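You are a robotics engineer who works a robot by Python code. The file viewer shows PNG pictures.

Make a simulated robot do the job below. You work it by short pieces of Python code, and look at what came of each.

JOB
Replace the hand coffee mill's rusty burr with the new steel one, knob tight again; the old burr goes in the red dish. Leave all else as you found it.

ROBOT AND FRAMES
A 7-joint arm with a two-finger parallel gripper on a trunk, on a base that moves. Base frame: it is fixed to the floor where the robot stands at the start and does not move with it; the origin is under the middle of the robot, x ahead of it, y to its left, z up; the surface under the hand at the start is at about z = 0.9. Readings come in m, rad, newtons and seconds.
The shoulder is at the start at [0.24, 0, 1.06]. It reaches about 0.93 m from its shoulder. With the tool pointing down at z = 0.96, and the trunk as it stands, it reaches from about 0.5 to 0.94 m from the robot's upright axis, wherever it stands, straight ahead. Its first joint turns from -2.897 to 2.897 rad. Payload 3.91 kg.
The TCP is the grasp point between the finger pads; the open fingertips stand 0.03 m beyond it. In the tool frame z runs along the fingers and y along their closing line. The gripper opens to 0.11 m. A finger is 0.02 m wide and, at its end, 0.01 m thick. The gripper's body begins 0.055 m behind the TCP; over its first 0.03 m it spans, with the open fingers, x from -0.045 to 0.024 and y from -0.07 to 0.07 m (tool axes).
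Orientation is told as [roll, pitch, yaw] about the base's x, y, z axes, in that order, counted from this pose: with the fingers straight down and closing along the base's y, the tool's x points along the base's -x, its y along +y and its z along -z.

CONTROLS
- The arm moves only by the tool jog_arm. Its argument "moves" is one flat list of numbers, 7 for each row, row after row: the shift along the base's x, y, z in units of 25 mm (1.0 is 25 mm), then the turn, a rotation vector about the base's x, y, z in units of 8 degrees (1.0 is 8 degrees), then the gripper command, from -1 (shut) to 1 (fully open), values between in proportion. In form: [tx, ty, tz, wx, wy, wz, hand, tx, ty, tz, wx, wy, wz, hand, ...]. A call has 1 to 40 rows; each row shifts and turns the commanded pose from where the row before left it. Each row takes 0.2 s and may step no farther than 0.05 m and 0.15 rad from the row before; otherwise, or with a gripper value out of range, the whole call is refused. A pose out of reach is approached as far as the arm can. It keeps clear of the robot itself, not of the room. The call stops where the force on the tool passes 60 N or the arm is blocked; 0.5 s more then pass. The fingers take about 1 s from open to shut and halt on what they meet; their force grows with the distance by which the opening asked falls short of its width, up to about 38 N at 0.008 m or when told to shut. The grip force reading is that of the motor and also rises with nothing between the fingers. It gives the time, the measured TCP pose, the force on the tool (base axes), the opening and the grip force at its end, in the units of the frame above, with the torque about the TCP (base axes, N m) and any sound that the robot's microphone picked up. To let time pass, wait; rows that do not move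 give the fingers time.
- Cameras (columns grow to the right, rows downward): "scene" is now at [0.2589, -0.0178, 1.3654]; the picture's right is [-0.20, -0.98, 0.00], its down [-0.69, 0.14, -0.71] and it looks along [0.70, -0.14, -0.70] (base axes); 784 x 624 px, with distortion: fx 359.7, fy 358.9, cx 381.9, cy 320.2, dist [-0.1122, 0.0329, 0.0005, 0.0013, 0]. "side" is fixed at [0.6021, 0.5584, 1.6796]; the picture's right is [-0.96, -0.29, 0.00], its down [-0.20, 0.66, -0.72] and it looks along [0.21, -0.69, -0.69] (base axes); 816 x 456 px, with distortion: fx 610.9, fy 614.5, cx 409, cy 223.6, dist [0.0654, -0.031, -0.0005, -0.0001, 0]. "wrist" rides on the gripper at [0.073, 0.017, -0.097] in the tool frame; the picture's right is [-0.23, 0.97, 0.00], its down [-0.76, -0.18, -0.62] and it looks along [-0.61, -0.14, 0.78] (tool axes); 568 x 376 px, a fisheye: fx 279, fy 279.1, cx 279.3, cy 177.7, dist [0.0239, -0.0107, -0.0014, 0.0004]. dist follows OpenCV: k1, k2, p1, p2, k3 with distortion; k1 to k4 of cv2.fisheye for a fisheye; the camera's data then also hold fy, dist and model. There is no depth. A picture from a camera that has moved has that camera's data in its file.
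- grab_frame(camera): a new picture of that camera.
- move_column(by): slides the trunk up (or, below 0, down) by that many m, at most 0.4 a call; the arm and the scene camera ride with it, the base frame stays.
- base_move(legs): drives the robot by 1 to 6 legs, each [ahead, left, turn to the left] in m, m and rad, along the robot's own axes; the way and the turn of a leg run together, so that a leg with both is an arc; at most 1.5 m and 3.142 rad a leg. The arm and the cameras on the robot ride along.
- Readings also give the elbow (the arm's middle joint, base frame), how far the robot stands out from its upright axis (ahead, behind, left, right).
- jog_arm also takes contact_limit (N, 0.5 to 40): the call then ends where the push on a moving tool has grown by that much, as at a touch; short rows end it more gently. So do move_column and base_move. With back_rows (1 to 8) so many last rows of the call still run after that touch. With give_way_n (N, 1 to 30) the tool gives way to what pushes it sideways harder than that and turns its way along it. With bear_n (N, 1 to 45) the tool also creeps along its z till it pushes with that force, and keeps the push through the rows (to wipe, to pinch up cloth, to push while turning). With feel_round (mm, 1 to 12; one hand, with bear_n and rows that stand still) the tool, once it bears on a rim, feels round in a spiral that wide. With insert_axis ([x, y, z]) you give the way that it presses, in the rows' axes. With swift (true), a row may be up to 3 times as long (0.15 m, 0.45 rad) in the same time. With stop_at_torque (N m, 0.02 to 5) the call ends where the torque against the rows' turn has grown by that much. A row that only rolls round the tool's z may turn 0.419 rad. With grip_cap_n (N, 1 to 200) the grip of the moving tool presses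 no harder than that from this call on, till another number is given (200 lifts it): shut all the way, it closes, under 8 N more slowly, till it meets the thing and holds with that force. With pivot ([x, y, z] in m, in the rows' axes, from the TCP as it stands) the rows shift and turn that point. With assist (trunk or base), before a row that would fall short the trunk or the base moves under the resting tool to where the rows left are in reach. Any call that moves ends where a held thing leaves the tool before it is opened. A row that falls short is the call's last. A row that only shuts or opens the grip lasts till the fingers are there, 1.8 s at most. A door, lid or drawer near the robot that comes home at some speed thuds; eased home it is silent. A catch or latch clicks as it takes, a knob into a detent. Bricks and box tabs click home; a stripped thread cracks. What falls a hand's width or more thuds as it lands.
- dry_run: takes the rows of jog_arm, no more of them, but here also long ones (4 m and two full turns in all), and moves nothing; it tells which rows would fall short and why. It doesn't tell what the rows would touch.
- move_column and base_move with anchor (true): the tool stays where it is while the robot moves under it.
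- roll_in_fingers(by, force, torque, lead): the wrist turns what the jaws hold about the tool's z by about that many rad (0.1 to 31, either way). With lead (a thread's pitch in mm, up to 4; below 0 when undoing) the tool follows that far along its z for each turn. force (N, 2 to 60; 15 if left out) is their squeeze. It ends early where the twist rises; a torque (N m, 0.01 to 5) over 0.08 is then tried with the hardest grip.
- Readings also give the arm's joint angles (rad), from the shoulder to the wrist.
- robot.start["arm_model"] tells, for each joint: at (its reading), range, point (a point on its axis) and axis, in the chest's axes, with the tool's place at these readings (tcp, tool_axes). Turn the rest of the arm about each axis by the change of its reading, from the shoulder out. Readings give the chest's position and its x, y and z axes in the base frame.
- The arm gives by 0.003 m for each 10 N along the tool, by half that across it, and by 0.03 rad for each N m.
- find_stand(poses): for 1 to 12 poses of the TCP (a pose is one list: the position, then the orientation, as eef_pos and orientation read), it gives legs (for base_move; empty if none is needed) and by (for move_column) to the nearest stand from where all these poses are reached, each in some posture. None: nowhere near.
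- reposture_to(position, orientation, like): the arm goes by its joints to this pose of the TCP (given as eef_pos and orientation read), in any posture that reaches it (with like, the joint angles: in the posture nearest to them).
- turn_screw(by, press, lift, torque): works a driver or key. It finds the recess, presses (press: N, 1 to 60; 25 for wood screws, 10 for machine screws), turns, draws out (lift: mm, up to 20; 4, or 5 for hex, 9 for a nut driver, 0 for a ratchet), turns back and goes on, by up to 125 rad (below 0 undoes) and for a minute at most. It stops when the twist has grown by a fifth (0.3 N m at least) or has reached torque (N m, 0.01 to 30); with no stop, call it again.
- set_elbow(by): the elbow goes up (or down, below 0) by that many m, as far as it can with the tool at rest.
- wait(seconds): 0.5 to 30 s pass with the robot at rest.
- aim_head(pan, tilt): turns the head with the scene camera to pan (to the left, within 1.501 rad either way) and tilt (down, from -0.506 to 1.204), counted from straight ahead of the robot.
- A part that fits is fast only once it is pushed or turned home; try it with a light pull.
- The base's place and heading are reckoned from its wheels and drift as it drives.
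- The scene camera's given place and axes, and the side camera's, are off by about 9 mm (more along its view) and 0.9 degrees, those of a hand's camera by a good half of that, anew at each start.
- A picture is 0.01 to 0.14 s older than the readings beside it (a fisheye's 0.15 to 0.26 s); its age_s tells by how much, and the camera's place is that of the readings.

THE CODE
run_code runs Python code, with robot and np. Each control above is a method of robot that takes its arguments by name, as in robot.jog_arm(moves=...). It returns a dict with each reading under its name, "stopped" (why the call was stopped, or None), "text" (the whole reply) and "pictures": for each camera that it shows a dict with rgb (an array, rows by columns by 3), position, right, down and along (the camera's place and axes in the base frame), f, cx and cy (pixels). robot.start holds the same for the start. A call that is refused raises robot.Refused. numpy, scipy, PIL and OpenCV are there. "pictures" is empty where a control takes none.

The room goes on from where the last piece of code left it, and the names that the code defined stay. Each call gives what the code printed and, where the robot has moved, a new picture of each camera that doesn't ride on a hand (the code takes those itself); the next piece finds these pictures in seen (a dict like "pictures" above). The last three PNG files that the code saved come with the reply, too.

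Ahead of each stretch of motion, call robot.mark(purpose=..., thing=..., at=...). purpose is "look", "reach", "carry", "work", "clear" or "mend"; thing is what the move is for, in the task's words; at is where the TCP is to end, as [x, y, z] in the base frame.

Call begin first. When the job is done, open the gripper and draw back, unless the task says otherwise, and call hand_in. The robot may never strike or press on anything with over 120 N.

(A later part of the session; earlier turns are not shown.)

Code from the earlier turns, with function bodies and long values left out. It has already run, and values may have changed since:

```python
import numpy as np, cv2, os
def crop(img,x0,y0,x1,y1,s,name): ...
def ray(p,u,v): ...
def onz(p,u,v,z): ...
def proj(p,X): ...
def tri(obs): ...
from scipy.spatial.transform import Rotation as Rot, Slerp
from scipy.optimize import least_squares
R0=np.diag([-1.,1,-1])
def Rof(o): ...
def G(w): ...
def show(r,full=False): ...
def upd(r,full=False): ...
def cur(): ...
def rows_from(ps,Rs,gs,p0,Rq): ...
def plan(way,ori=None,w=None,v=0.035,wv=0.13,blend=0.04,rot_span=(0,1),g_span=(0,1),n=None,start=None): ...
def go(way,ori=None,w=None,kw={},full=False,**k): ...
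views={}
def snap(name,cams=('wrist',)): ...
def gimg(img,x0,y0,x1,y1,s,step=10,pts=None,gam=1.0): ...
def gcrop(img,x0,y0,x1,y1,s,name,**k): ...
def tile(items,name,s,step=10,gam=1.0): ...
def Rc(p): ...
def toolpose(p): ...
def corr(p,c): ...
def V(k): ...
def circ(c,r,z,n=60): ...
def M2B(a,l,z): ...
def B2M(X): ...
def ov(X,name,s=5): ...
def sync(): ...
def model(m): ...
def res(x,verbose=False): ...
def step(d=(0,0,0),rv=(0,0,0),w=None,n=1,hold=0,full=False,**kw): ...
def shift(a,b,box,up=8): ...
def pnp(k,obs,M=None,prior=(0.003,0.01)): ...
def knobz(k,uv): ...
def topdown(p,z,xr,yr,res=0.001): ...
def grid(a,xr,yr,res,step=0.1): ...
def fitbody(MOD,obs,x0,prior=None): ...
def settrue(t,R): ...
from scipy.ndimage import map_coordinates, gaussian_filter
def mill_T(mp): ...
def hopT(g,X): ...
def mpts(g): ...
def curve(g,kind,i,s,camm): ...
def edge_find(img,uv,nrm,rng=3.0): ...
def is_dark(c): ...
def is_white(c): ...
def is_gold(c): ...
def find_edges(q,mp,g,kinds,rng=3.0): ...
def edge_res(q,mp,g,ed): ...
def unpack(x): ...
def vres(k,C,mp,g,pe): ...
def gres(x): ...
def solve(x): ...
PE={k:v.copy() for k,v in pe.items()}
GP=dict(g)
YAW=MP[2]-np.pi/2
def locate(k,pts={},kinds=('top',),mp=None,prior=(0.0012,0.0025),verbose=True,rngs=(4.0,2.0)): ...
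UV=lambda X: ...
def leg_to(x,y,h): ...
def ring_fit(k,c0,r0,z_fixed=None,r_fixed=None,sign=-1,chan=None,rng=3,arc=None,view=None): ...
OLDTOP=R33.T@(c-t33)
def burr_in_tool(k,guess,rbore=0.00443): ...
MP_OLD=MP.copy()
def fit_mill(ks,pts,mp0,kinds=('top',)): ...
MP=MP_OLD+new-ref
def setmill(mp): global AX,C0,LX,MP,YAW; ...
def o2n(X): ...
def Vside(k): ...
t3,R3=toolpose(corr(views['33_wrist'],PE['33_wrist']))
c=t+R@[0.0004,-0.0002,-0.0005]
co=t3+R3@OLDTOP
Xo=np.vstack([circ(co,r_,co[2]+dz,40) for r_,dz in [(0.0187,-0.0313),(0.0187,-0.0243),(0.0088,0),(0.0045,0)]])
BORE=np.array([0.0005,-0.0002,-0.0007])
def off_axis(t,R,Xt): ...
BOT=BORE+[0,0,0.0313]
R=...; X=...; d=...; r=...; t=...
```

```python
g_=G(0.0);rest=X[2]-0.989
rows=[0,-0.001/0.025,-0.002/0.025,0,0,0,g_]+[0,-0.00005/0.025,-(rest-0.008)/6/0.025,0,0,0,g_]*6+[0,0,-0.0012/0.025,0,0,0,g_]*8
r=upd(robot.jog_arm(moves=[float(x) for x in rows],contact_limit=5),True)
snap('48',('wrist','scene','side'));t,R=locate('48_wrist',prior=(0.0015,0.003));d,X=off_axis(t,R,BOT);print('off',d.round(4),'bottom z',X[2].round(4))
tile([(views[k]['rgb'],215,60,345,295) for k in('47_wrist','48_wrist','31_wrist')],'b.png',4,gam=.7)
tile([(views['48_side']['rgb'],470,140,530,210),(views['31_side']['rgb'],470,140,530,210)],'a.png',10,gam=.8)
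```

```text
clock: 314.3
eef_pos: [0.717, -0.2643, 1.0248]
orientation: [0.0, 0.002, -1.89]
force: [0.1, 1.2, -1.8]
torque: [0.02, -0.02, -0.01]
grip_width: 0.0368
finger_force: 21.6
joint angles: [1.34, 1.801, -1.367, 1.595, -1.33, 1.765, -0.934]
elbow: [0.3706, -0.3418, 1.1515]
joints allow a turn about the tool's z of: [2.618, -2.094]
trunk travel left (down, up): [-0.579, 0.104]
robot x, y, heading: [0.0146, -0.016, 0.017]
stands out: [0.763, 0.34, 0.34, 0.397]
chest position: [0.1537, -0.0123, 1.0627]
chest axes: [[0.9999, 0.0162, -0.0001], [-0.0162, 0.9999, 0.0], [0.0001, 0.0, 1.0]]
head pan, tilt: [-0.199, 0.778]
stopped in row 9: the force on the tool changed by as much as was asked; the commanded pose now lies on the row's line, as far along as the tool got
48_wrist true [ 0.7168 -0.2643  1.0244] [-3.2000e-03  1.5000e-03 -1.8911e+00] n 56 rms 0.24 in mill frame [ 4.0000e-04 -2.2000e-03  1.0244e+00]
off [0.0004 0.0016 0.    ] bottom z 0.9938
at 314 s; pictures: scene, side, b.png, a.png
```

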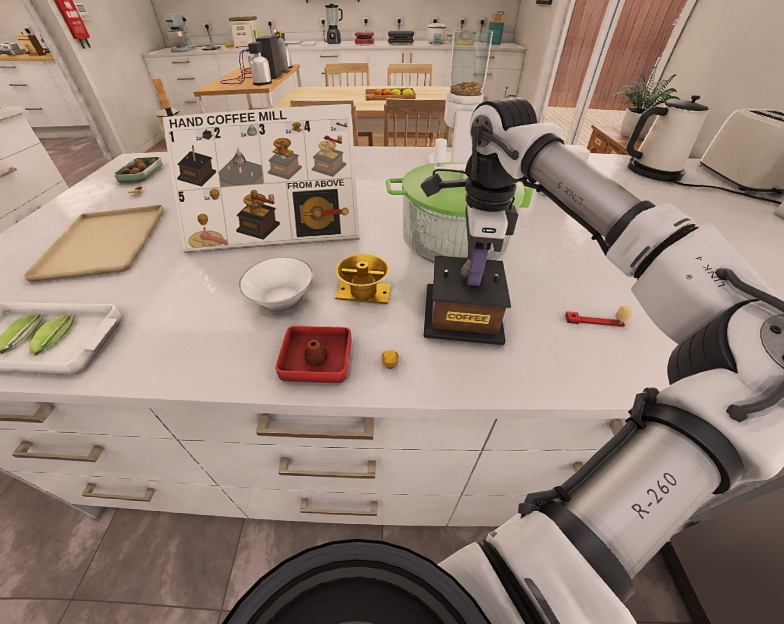

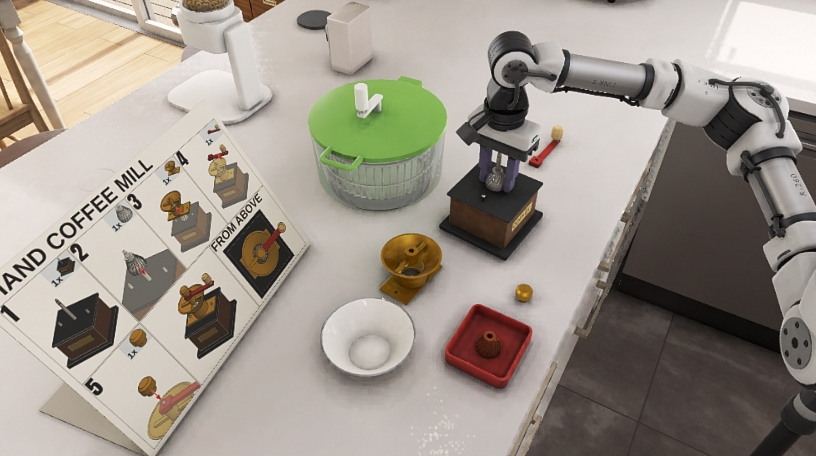

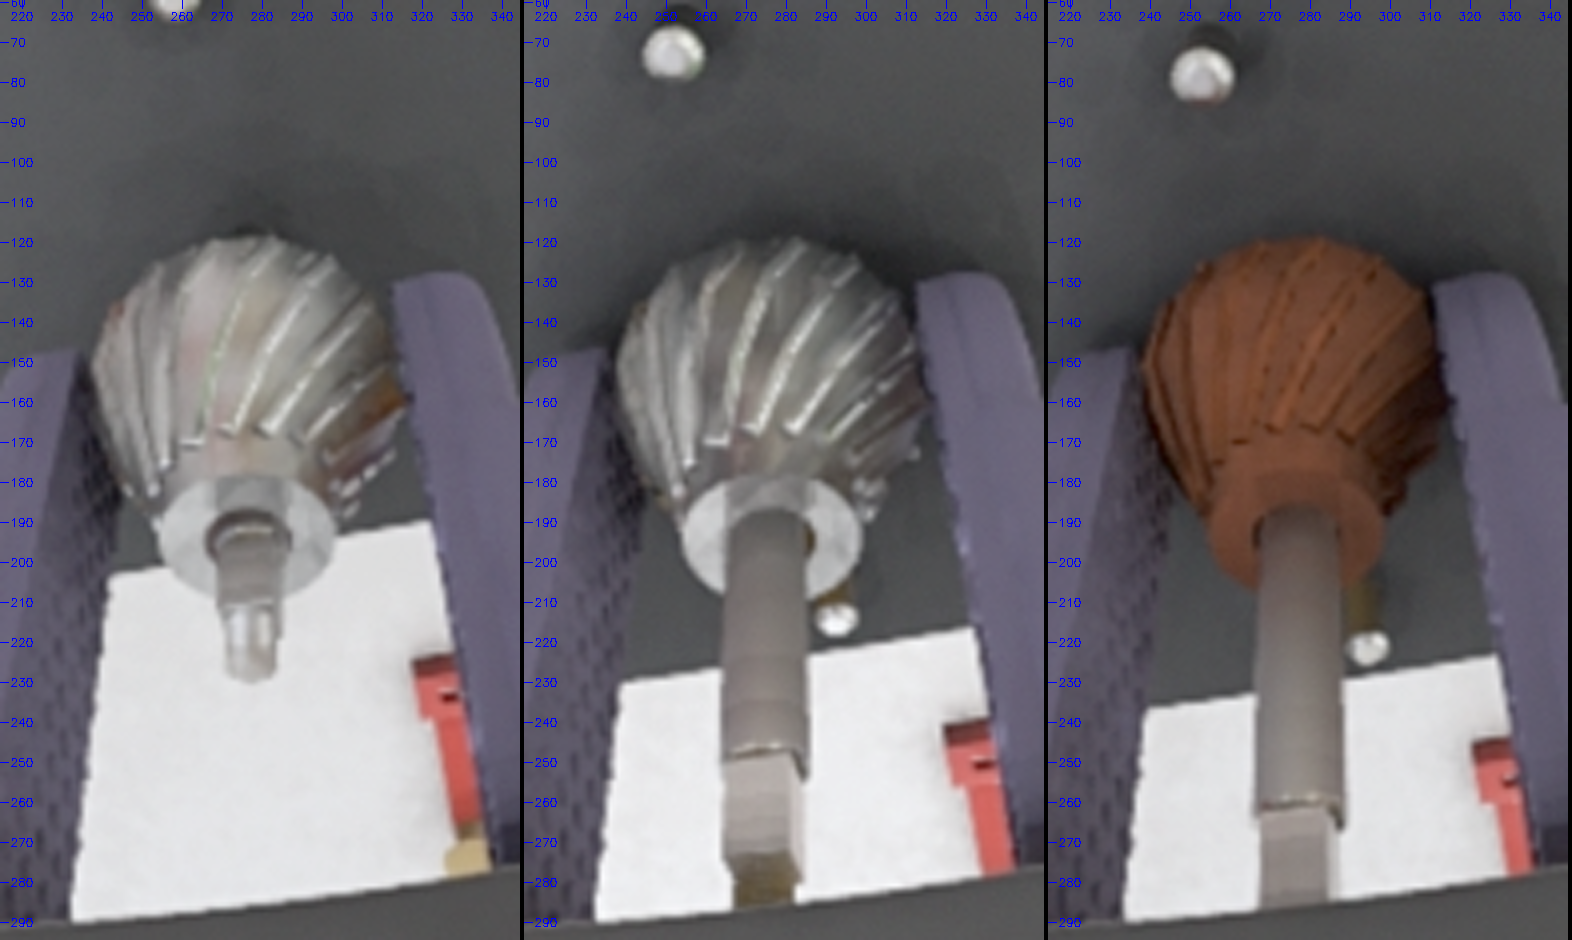

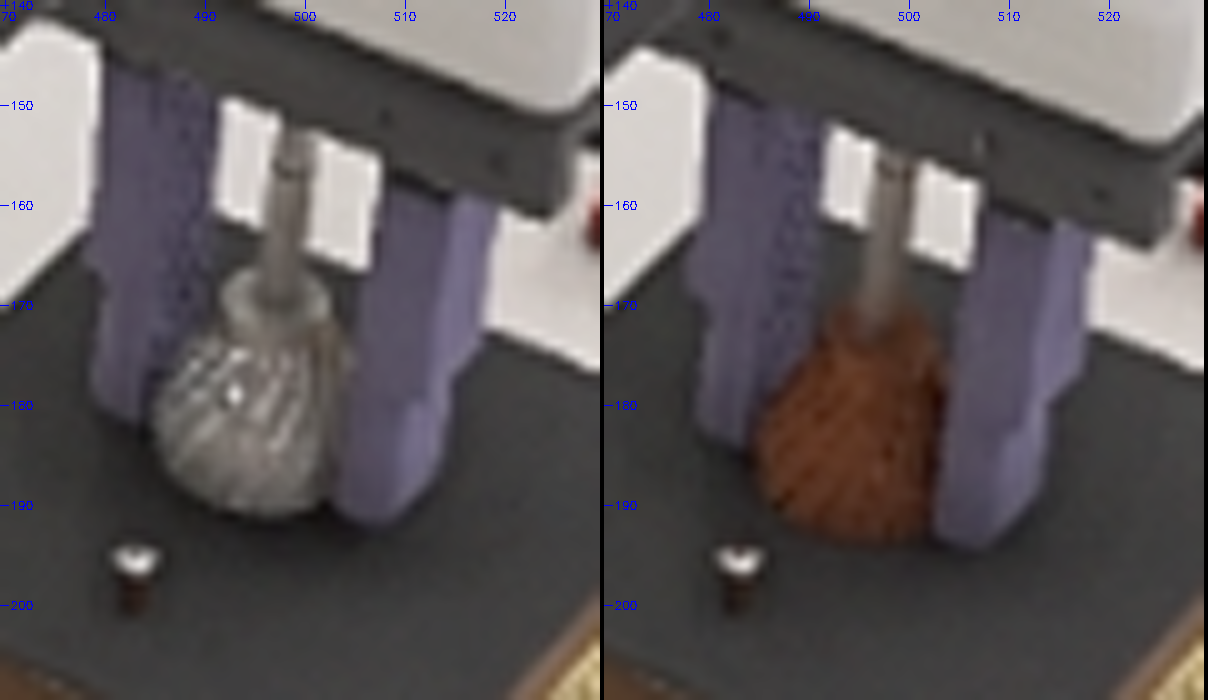

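```python
r=step((-0.0002,0.0004,-0.008),n=8,contact_limit=4,full=True)
snap('49',('wrist','scene','side'));t,R=locate('49_wrist',prior=(0.0015,0.003))
tile([(views[k]['rgb'],215,60,345,295) for k in('49_wrist','31_wrist')],'b.png',4,gam=.7)
tile([(views['49_side']['rgb'],470,140,530,210),(views['31_side']['rgb'],470,140,530,210)],'a.png',10,gam=.8)
```

```text
clock: 316.2
eef_pos: [0.7177, -0.2633, 1.0185]
orientation: [0.002, 0.0, -1.89]
force: [0.6, 0.1, 1.2]
torque: [-0.03, -0.02, -0.01]
grip_width: 0.0368
finger_force: 22.1
joint angles: [1.342, 1.792, -1.375, 1.604, -1.337, 1.756, -0.929]
elbow: [0.372, -0.3438, 1.1476]
joints allow a turn about the tool's z of: [2.793, -2.094]
trunk travel left (down, up): [-0.579, 0.104]
robot x, y, heading: [0.0146, -0.016, 0.017]
stands out: [0.763, 0.34, 0.34, 0.398]
chest position: [0.1535, -0.0124, 1.0628]
chest axes: [[0.9999, 0.0162, 0.0002], [-0.0162, 0.9999, 0.0], [-0.0002, 0.0, 1.0]]
head pan, tilt: [-0.199, 0.778]
49_wrist true [ 0.7169 -0.2642  1.0188] [-9.0000e-04  1.3000e-03 -1.8913e+00] n 57 rms 0.26 in mill frame [ 4.0000e-04 -2.1000e-03  1.0188e+00]
at 316 s; pictures: scene, side, b.png, a.png
```

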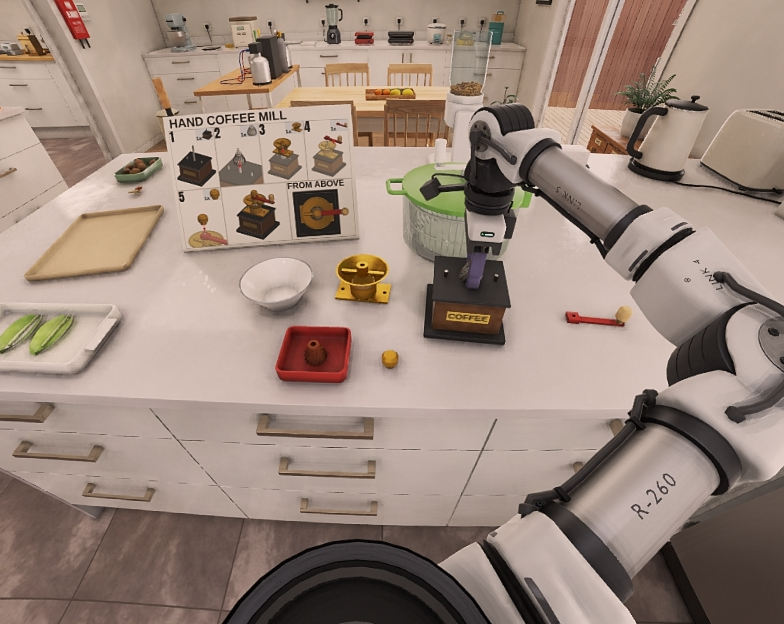

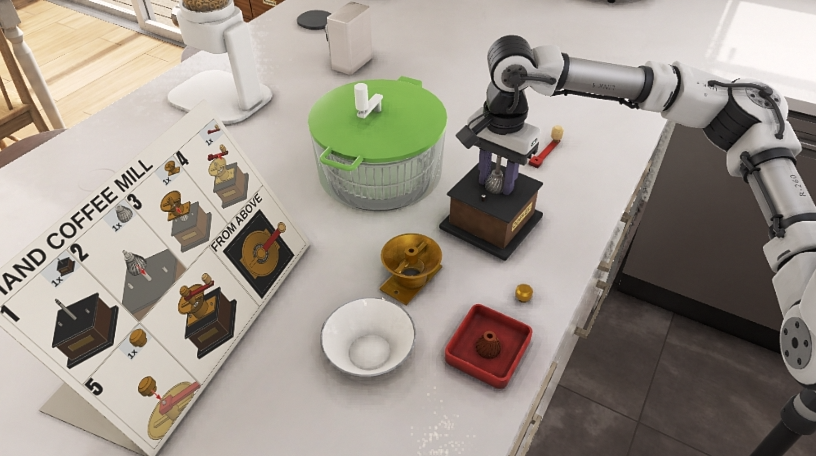

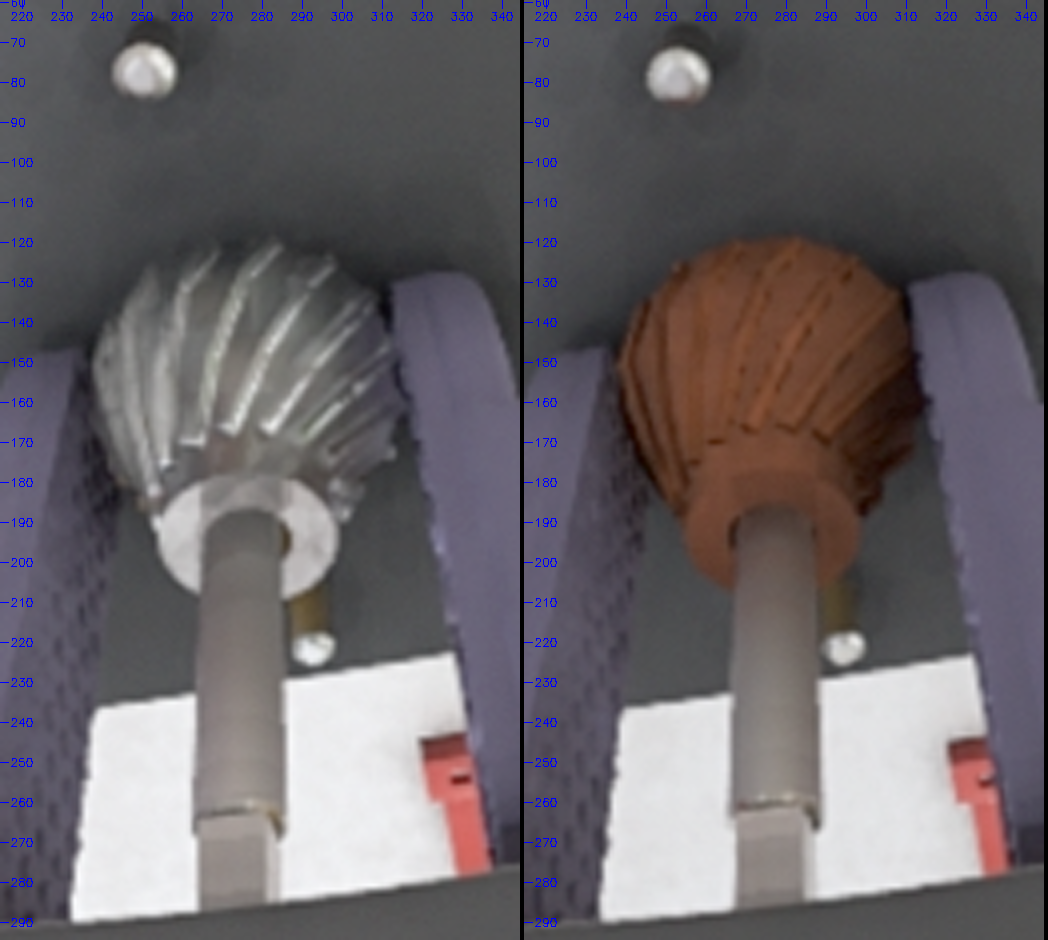

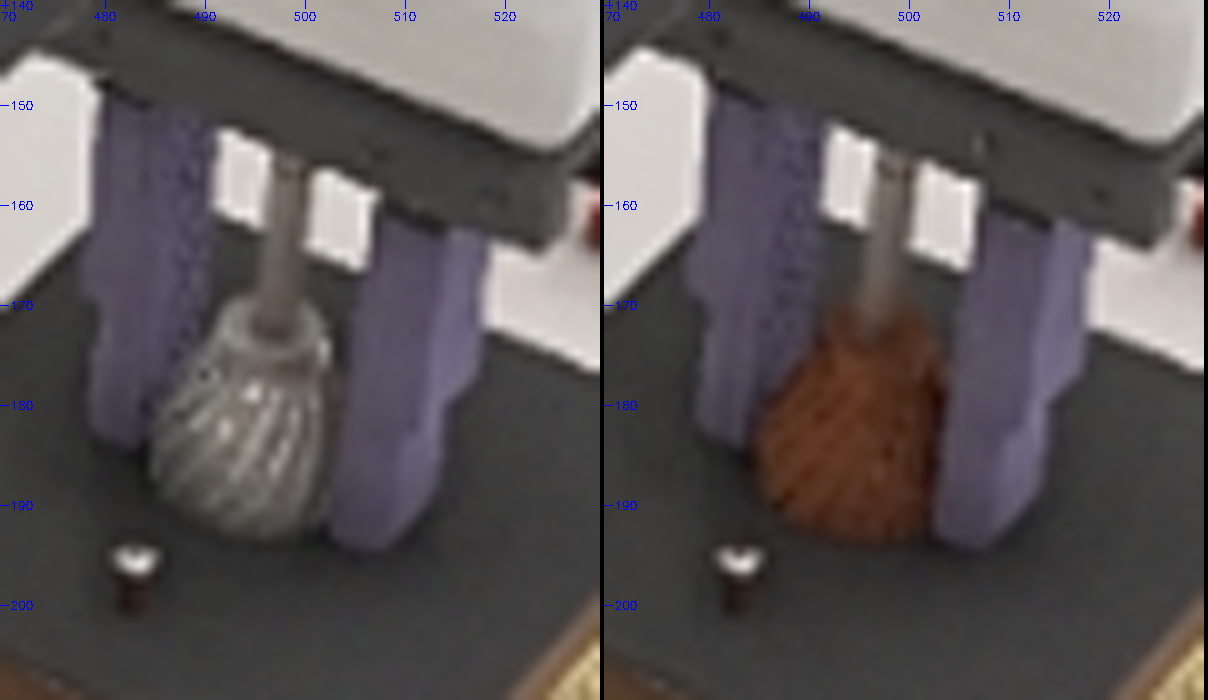

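```python
robot.mark(purpose='clear',thing='new steel burr',at=[MP[0],MP[1],1.12])
step((0,0,0),w=0.05,hold=1)
snap('50',('wrist',))
t27,R27=toolpose(views['27_wrist']);hp_old=(t27+np.array(views['27_wrist']['tcp'])+toolpose(views['26_wrist'])[0]+np.array(views['26_wrist']['tcp']))/4
HPN=o2n(hp_old);print(hp_old,HPN);HY=-1.912+MP[2]-MP_OLD[2]
robot.mark(purpose='reach',thing='hopper',at=[HPN[0],HPN[1],0.981])
p,o=cur()
go([[p[0],p[1],1.135],[HPN[0]-0.01,HPN[1]-0.02,1.11],[HPN[0],HPN[1],1.06],[HPN[0],HPN[1],1.015]],[0,0,HY],0.037,blend=0.03,g_span=(0.4,0.8))
snap('51',('wrist','scene','side'))
gcrop(views['51_wrist']['rgb'],160,0,400,230,4,'b.png')
gcrop(views['27_wrist']['rgb'],160,0,400,230,4,'c.png')
tile([(views['51_side']['rgb'],470,140,530,210),(views['28_side']['rgb'],470,140,530,210)],'a.png',10,gam=.8)
```

```text
t 317.1 pos [0.718, -0.2634, 1.0179] ori [0.002, 0.0, -1.89] F [-0.7, 0.3, 0.6] T [0.01, 0.01, 0.01] w 0.05 ff 0.0 stop None
[ 0.8007425  -0.09888932  0.9817262 ] [ 0.81747743 -0.08996673  0.9817262 ]
t 320.6 pos [0.8179, -0.0923, 1.0137] ori [0.001, -0.004, -1.891] F [-0.2, 0.6, -0.3] T [0.01, 0.04, 0.04] w 0.0371 ff 0.1 stop None
at 321 s; pictures: scene, side, b.png, c.png, a.png
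```

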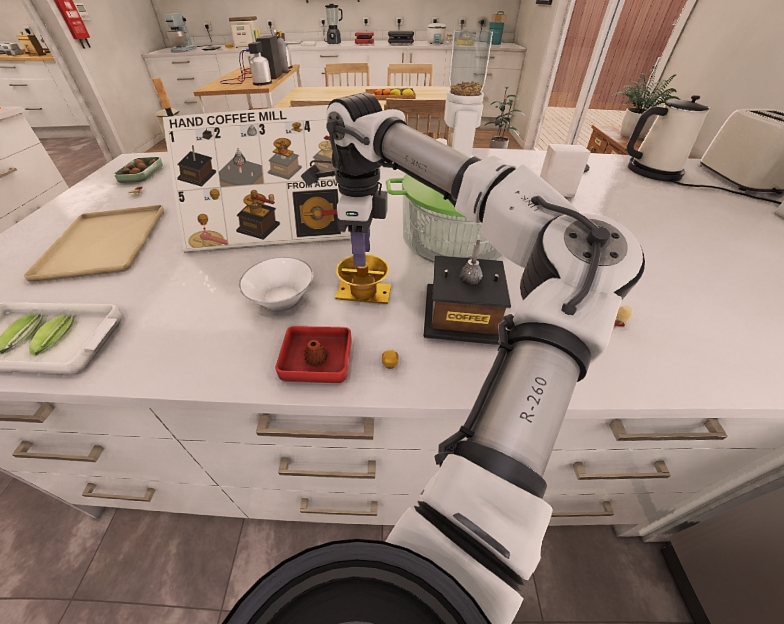

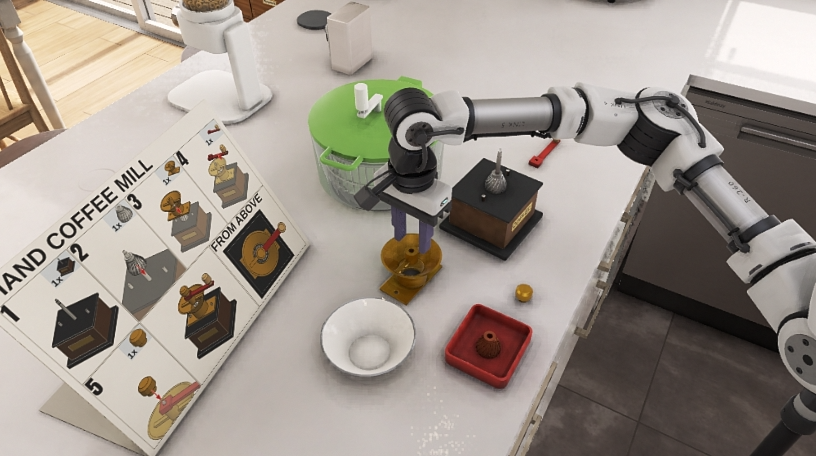

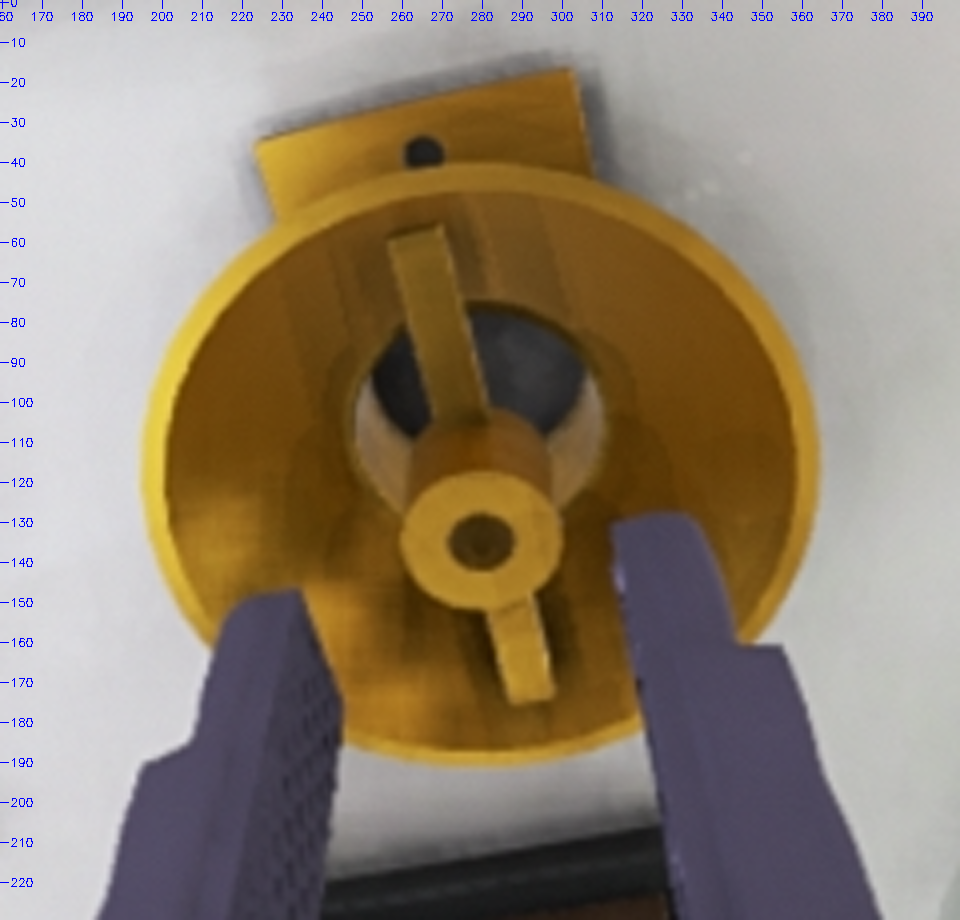

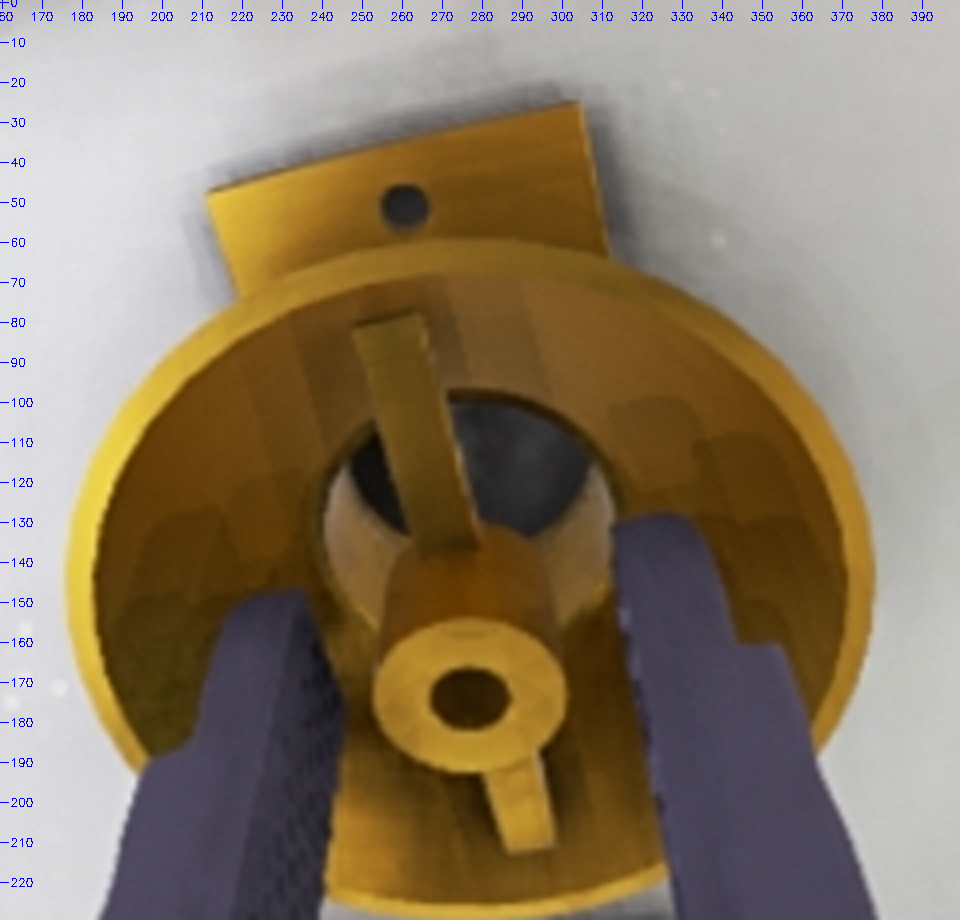

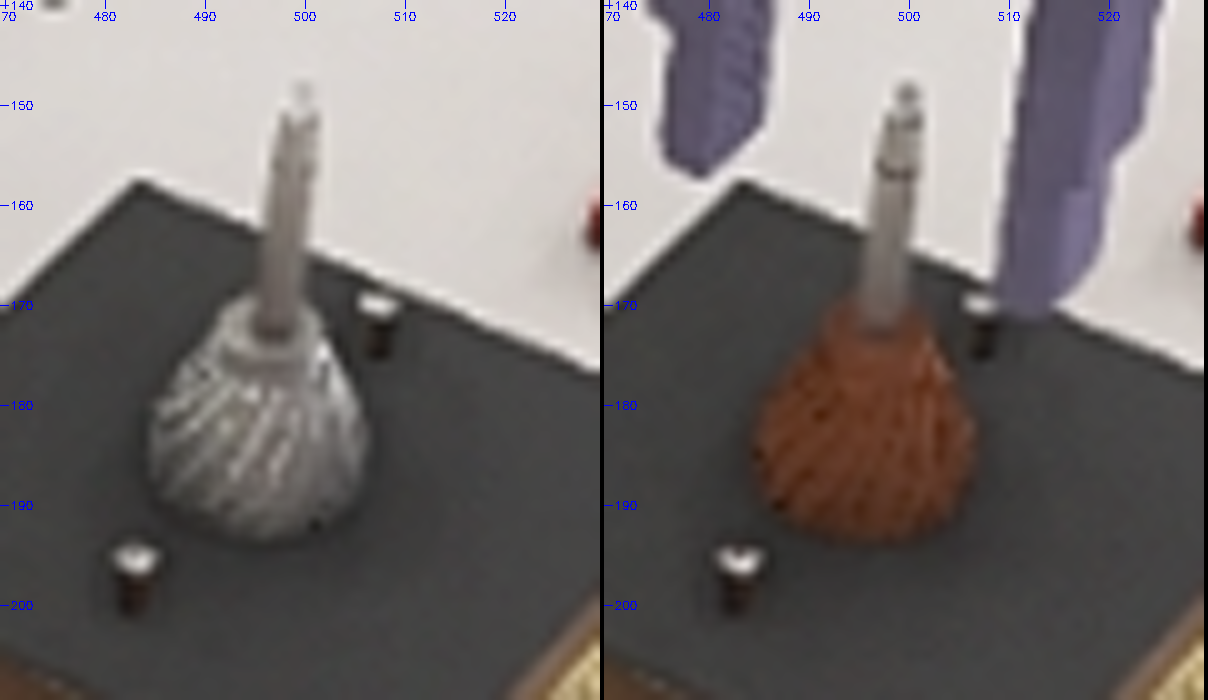

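```python
zp=GP['zp'];zh=GP['zh']
HM={'pFL':(-GP['pa'],GP['pb'],zp-zh),'pBL':(GP['pa'],GP['pb'],zp-zh),'hole':(0,GP['pin'],zp-zh),'bore':(0,0,0)}
def rim_obs(k,T,rr,dz,rng=3):
    """inner edge of the hopper's rim (dark inside, bright rim)"""
    q=V(k);R,t=T;img=gaussian_filter(q['rgb'].astype(float),(0.5,0.5,0));th=np.linspace(0,2*np.pi,72,endpoint=False)
    uv=proj(q,np.c_[rr*np.cos(th),rr*np.sin(th),np.full(72,dz)]@R.T+t);tg=np.roll(uv,-1,0)-np.roll(uv,1,0);tg/=np.linalg.norm(tg,axis=1)[:,None];nr=np.c_[tg[:,1],-tg[:,0]];nr*=np.sign(((uv-uv.mean(0))*nr).sum(1))[:,None]
    ts,pr=edge_find(img,uv,nr,rng);gr=np.gradient(pr[...,1],axis=1);keep=[];obs=[]
    for j in range(72):
        kk=12+np.argmax(gr[j,12:-12])
        if gr[j,kk]>2.0 and is_gold(pr[j,kk+5]) and pr[j,kk-8,0]-pr[j,kk-8,2]>45:
            w_=np.clip(gr[j,kk-5:kk+6],1e-6,None)**2;keep.append(j);obs.append(uv[j]+nr[j]*(w_@ts[kk-5:kk+6])/w_.sum())
    return th[keep],np.array(obs),nr[keep]
def rim_res(k,T,rr,dz,ro):
    th,obs,nr=ro;R,t=T;return ((proj(V(k),np.c_[rr*np.cos(th),rr*np.sin(th),np.full(len(th),dz)]@R.T+t)-obs)*nr).sum(1)
T22=(mill_T(MP_OLD)[0],np.array([MP_OLD[0],MP_OLD[1],zh]));RIM=np.array([0.0455,-0.009])
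for rng in(5,3,2):
    ros={k:rim_obs(k,T22,*RIM,rng) for k in('3_wrist','15_wrist','21_wrist','22_wrist','8_wrist')}
    s=least_squares(lambda x:np.concatenate([rim_res(k,T22,*x,ro) for k,ro in ros.items()])/0.3,RIM,x_scale=0.01,loss='soft_l1');RIM=s.x
print('rim',RIM,s.fun.std()*0.3,len(s.fun))
def hop_pose(k,pts,x0,tilt_sd=0.02):
    x=np.array(x0,float);TT=lambda x:(Rot.from_euler('xyz',x[3:]).as_matrix(),x[:3])
    def pr(x):
        R,t=TT(x);return [(proj(V(k),R@np.array(HM[n])+t)[0]-uv)/0.3 for n,uv in pts.items()]+[x[3:5]/tilt_sd]
    x=least_squares(lambda x:np.concatenate(pr(x)),x,x_scale=0.01).x
    for rng in(4,2):
        ro=rim_obs(k,TT(x),*RIM,rng);s=least_squares(lambda x:np.concatenate(pr(x)+[rim_res(k,TT(x),*RIM,ro)/0.5]),x,x_scale=0.01,loss='soft_l1');x=s.x
    t,R=toolpose(corr(views[k],PE.get(k,np.zeros(6))));Rh,th=TT(x)
    rel=Rot.from_matrix(R.T@Rh@Rot.from_euler('z',-np.pi/2).as_matrix()@R0).as_rotvec()
    print(k,'hub',x.round(4),'in tool',(R.T@(th-t)).round(4),'rot in tool',rel.round(4),'res',(s.fun[:2*len(pts)]*.3).round(1),len(ro[0]));return x,t,R
hop_pose('22_wrist',{'pFL':(209.7,49),'pBL':(304.2,25.5),'bore':(277,173.7)},np.r_[T22[1],0,0,MP_OLD[2]])
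hop_pose('27_wrist',{'pFL':(210.7,47.8),'pBL':(305,24.8),'hole':(260.7,50.8),'bore':(277,173.8)},[0.80,-0.1,0.967,0,0,MP_OLD[2]])
xh,t,R=hop_pose('51_wrist',{'pFL':(222.7,35.2),'pBL':(302.3,16.3),'hole':(265.3,38.3),'bore':(279.8,134.6)},np.r_[HPN[:2],0.967,0,0,MP[2]],0.004)
```

```text
rim [ 0.04633534 -0.00933849] 0.3724205737989532 262
22_wrist hub [ 6.9710e-01 -2.6900e-01  1.0555e+00  2.2000e-03 -2.0000e-04 -3.4290e-01] in tool [-0.0008 -0.0002  0.0151] rot in tool [ 0.0016  0.0015 -0.0032] res [-0.   0.2  0.2  0.   0.2  0.1] 54
27_wrist hub [ 7.998e-01 -9.880e-02  9.674e-01  3.300e-03  1.000e-04 -3.478e-01] in tool [-0.0003 -0.0001  0.0144] rot in tool [-0.0009  0.0021  0.0049] res [-0.7  0.1  0.4  0.1  0.   0.4  0.1  0. ] 48
51_wrist hub [ 8.183e-01 -9.190e-02  9.676e-01  1.500e-03  4.000e-04 -3.284e-01] in tool [0.0009 0.0018 0.0474] rot in tool [0.0019 0.0049 0.0052] res [-0.5  0.2  0.8  0.   0.1  0.1  0.2  0.1] 60
at 321 s; pictures: none, as the robot has not moved
```

```python
settrue(t,R)
go([[xh[0],xh[1],xh[2]+0.0144]],[0,0,xh[5]-np.pi/2],None,v=0.012)
snap('52',('wrist',))
c,r_,e,_=ring_fit('52_wrist',xh[:3],0.0045,z_fixed=xh[2],sign=1,rng=5);t,R=toolpose(views['52_wrist']);e_=R.T@(c-t);print('hub in tool',e_.round(4),r_)
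r=step(np.clip(R@np.array([0,e_[1],0]),-0.0015,0.0015),w=0.0,hold=4,grip_cap_n=200);print(r['mean force'])
snap('53',('wrist',))
robot.mark(purpose='carry',thing='hopper (back onto the mill)',at=[MP[0],MP[1],1.07])
p,o=cur()
way=[[p[0],p[1],1.17],[MP[0],MP[1],1.185],[MP[0],MP[1],1.16]]
rows,_=plan(way,[0,0,YAW],blend=0.04,v=0.03,rot_span=(0.2,0.9));d=robot.dry_run(moves=rows)['text'];print(d)
if 'every row' in d and r['grip_width']>0.02:
    go(way,[0,0,YAW],blend=0.04,v=0.03,rot_span=(0.2,0.9))
    snap('54',('wrist','scene','side'))
    t,R=locate('54_wrist',prior=(0.0015,0.003))
    gcrop(views['54_wrist']['rgb'],160,0,400,240,4,'b.png')
    tile([(views['54_scene']['rgb'],430,170,530,300),(views['54_side']['rgb'],455,90,555,215)],'a.png',7,gam=.8)
```

```text
t 321.8 pos [0.8181, -0.0929, 0.9821] ori [0.001, 0.0, -1.899] F [-1.0, 0.2, 0.5] T [-0.01, -0.02, 0.02] w 0.0371 ff 0.0 stop None
hub in tool [-0.0004 -0.0003  0.0159] 0.004586755276950413
t 323.4 pos [0.818, -0.0931, 0.9821] ori [0.001, 0.0, -1.899] F [-1.4, -0.6, -0.1] T [-0.01, -0.03, 0.02] w 0.0217 ff 38.3 stop None
[-0.88, -0.09, 0.3]
every row is in reach
t 327.3 pos [0.7189, -0.2599, 1.1577] ori [-0.006, 0.002, -1.892] F [-0.1, 0.0, -3.8] T [0.02, -0.02, 0.02] w 0.0217 ff 37.8 stop None
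54_wrist true [ 0.7167 -0.26    1.16  ] [-0.0039  0.0022 -1.8948] n 22 rms 0.2 in mill frame [-1.00e-03  1.80e-03  1.16e+00]
at 327 s; pictures: scene, side, b.png, a.png
```

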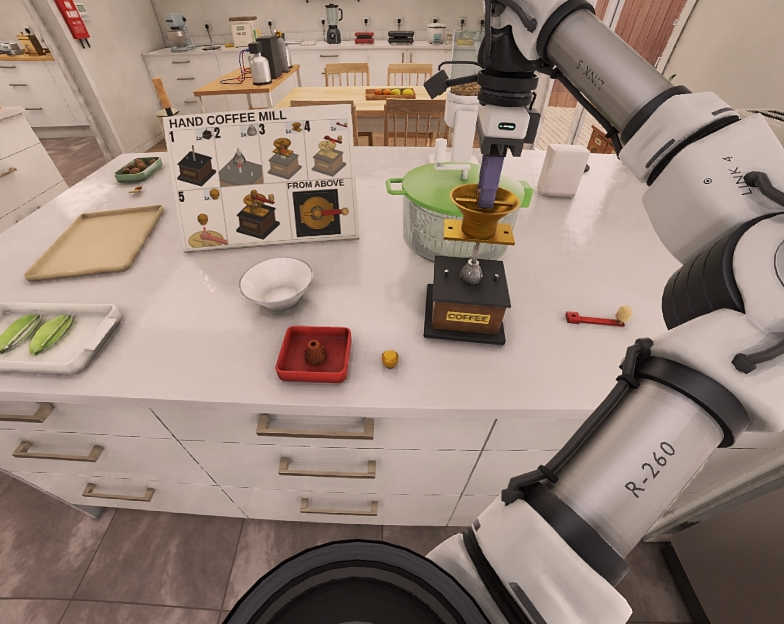

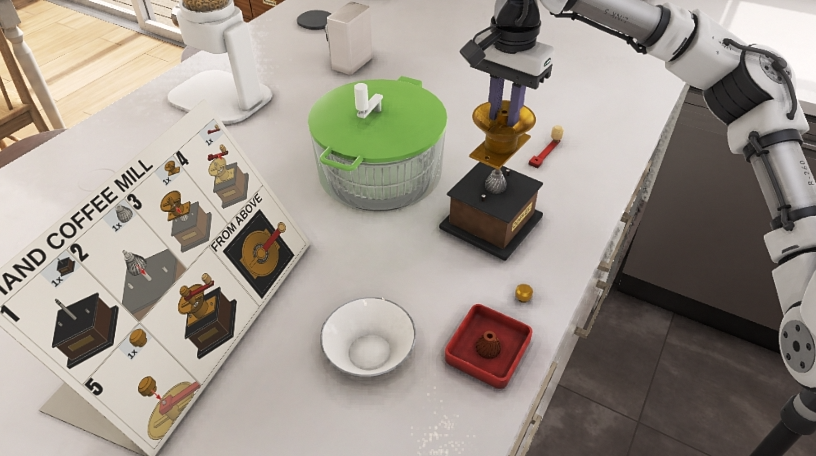

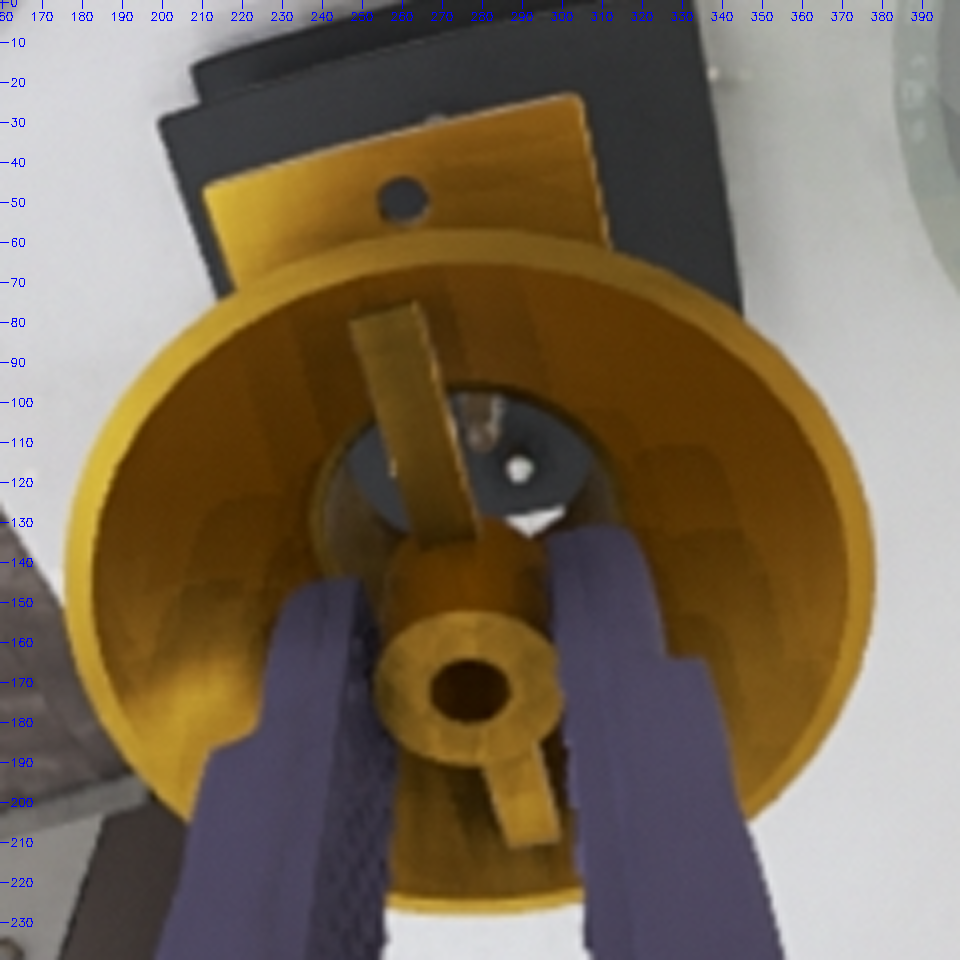

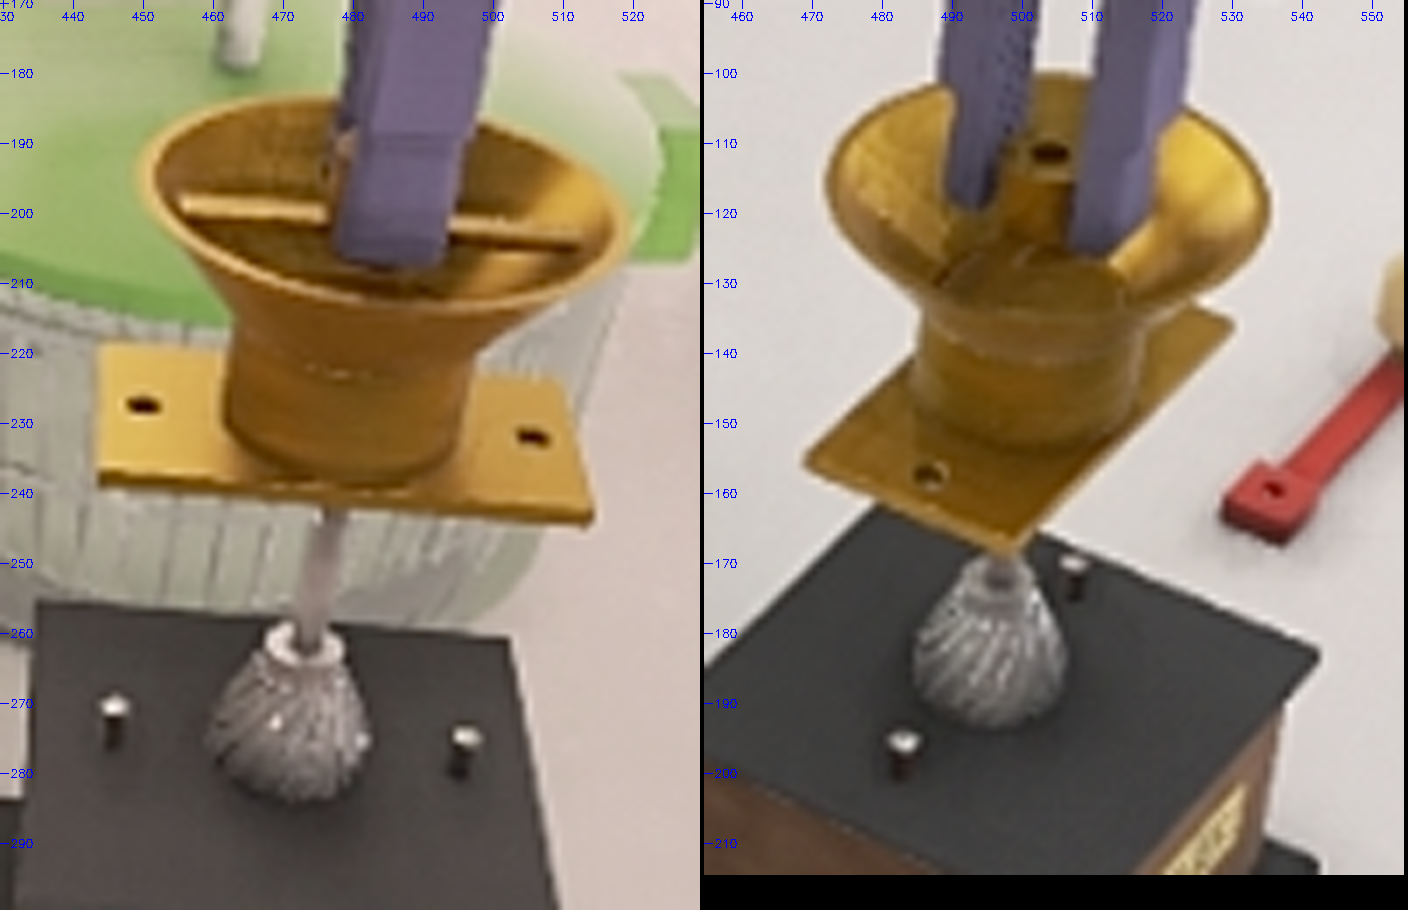

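```python
t,R=locate('54_wrist',{'pinR':(289.4,116.4),'tip':(280,109)},prior=(0.0015,0.003))
xh,t,R=hop_pose('54_wrist',{'pFL':(209.8,46.2),'pBL':(304.8,22.6),'hole':(260.4,49.2),'bore':(277,172)},np.r_[t[:2],t[2]-0.015,0,0,MP[2]],0.01)
Rh=Rot.from_euler('xyz',xh[3:]).as_matrix();HT=R.T@(xh[:3]-t);HR=R.T@Rh
def hop_now(t,R): return t+R@HT,R@HR
def hop_report(k):
    t,R=toolpose(corr(views[k+'_wrist'],PE[k+'_wrist']));th,Rh=hop_now(t,R)
    hb=th+Rh@[0,0,-0.02];hl=th+Rh@np.array(HM['hole']);hr=th+Rh@(np.array(HM['hole'])*[1,-1,1])
    print('hub bottom',B2M(hb).round(4),'holes',B2M(hl).round(4),B2M(hr).round(4),'rpy',(Rot.from_matrix(Rh).as_euler('xyz')-[0,0,MP[2]]).round(4))
    if k+'_scene' in views: print('scene px',proj(V(k+'_scene'),[hl,hr]).round(1).tolist(),'side px',proj(Vside(k+'_side'),[hl,th]).round(1).tolist())
    return t,R,th,Rh,hb
t,R,th,Rh,hb=hop_report('54')
Rm,tm=mill_T(MP);print('pins scene',proj(V('54_scene'),[Rm@np.array(mpts(GP)[n])+tm for n in('pinL','pinR')]).round(1).tolist(),'side',proj(Vside('54_side'),[Rm@np.array(mpts(GP)[n])+tm for n in('pinL','pinR')]).round(1).tolist())
def hop_goal(z_hubtop):
    Rt_=mill_T(MP)[0]@HR.T;return np.array([MP[0],MP[1],z_hubtop])-Rt_@HT,Rot.from_matrix(Rt_@R0.T).as_euler('xyz')
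tg,og=hop_goal(1.0925);print(tg,og)
settrue(t,R)
go([tg+[0,0,0.02],tg],og,None,v=0.012,blend=0.015,rot_span=(0,0.7))
snap('55',('wrist','scene','side'));locate('55_wrist',prior=(0.0015,0.003));t,R,th,Rh,hb=hop_report('55')
gcrop(views['55_wrist']['rgb'],160,0,400,240,4,'b.png')
tile([(views['55_scene']['rgb'],430,200,530,300),(views['55_side']['rgb'],455,115,555,215)],'a.png',7,gam=.8)
```

```text
54_wrist true [ 0.717  -0.2594  1.16  ] [-0.0039  0.0019 -1.8949] n 22 rms 0.23 in mill frame [-1.00e-03  2.50e-03  1.16e+00]
54_wrist hub [ 0.7173 -0.2586  1.1456  0.0056  0.0027 -0.3251] in tool [0.0008 0.0001 0.0144] rot in tool [-0.0012  0.0037  0.001 ] res [-0.3  0.2  0.3  0.3 -0.   0.2  0.1 -0. ] 53
hub bottom [-1.0000e-03  3.4000e-03  1.1256e+00] holes [-9.0000e-04  4.6000e-02  1.0839e+00] [-0.0013 -0.0387  1.0834] rpy [ 0.0056  0.0027 -0.0044]
scene px [[449.7, 225.9], [505.6, 230.9]] side px [[486.7, 156.1], [504.2, 110.7]]
pins scene [[445.6, 270.5], [496.2, 275.0]] side [[483.1, 195.4], [507.8, 169.9]]
[ 0.71679572 -0.26272297  1.10690859] [-1.22359973e-03 -3.66154635e-03 -1.89051278e+00]
t 329.0 pos [0.7183, -0.2623, 1.1053] ori [-0.002, 0.001, -1.885] F [0.3, 0.3, -3.4] T [-0.03, 0.01, -0.01] w 0.0217 ff 38.5 stop None
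55_wrist true [ 0.7176 -0.2623  1.1055] [-3.8000e-03  1.4000e-03 -1.8853e+00] n 20 rms 0.2 in mill frame [ 6.0000e-04 -0.0000e+00  1.1055e+00]
hub bottom [6.0000e-04 9.0000e-04 1.0711e+00] holes [2.0000e-04 4.3400e-02 1.0293e+00] [ 7.0000e-04 -4.1200e-02  1.0289e+00] rpy [0.005  0.0026 0.0053]
scene px [[447.3, 255.1], [499.5, 259.6]] side px [[484.2, 181.5], [500.6, 138.3]]
at 329 s; pictures: scene, side, b.png, a.png
```

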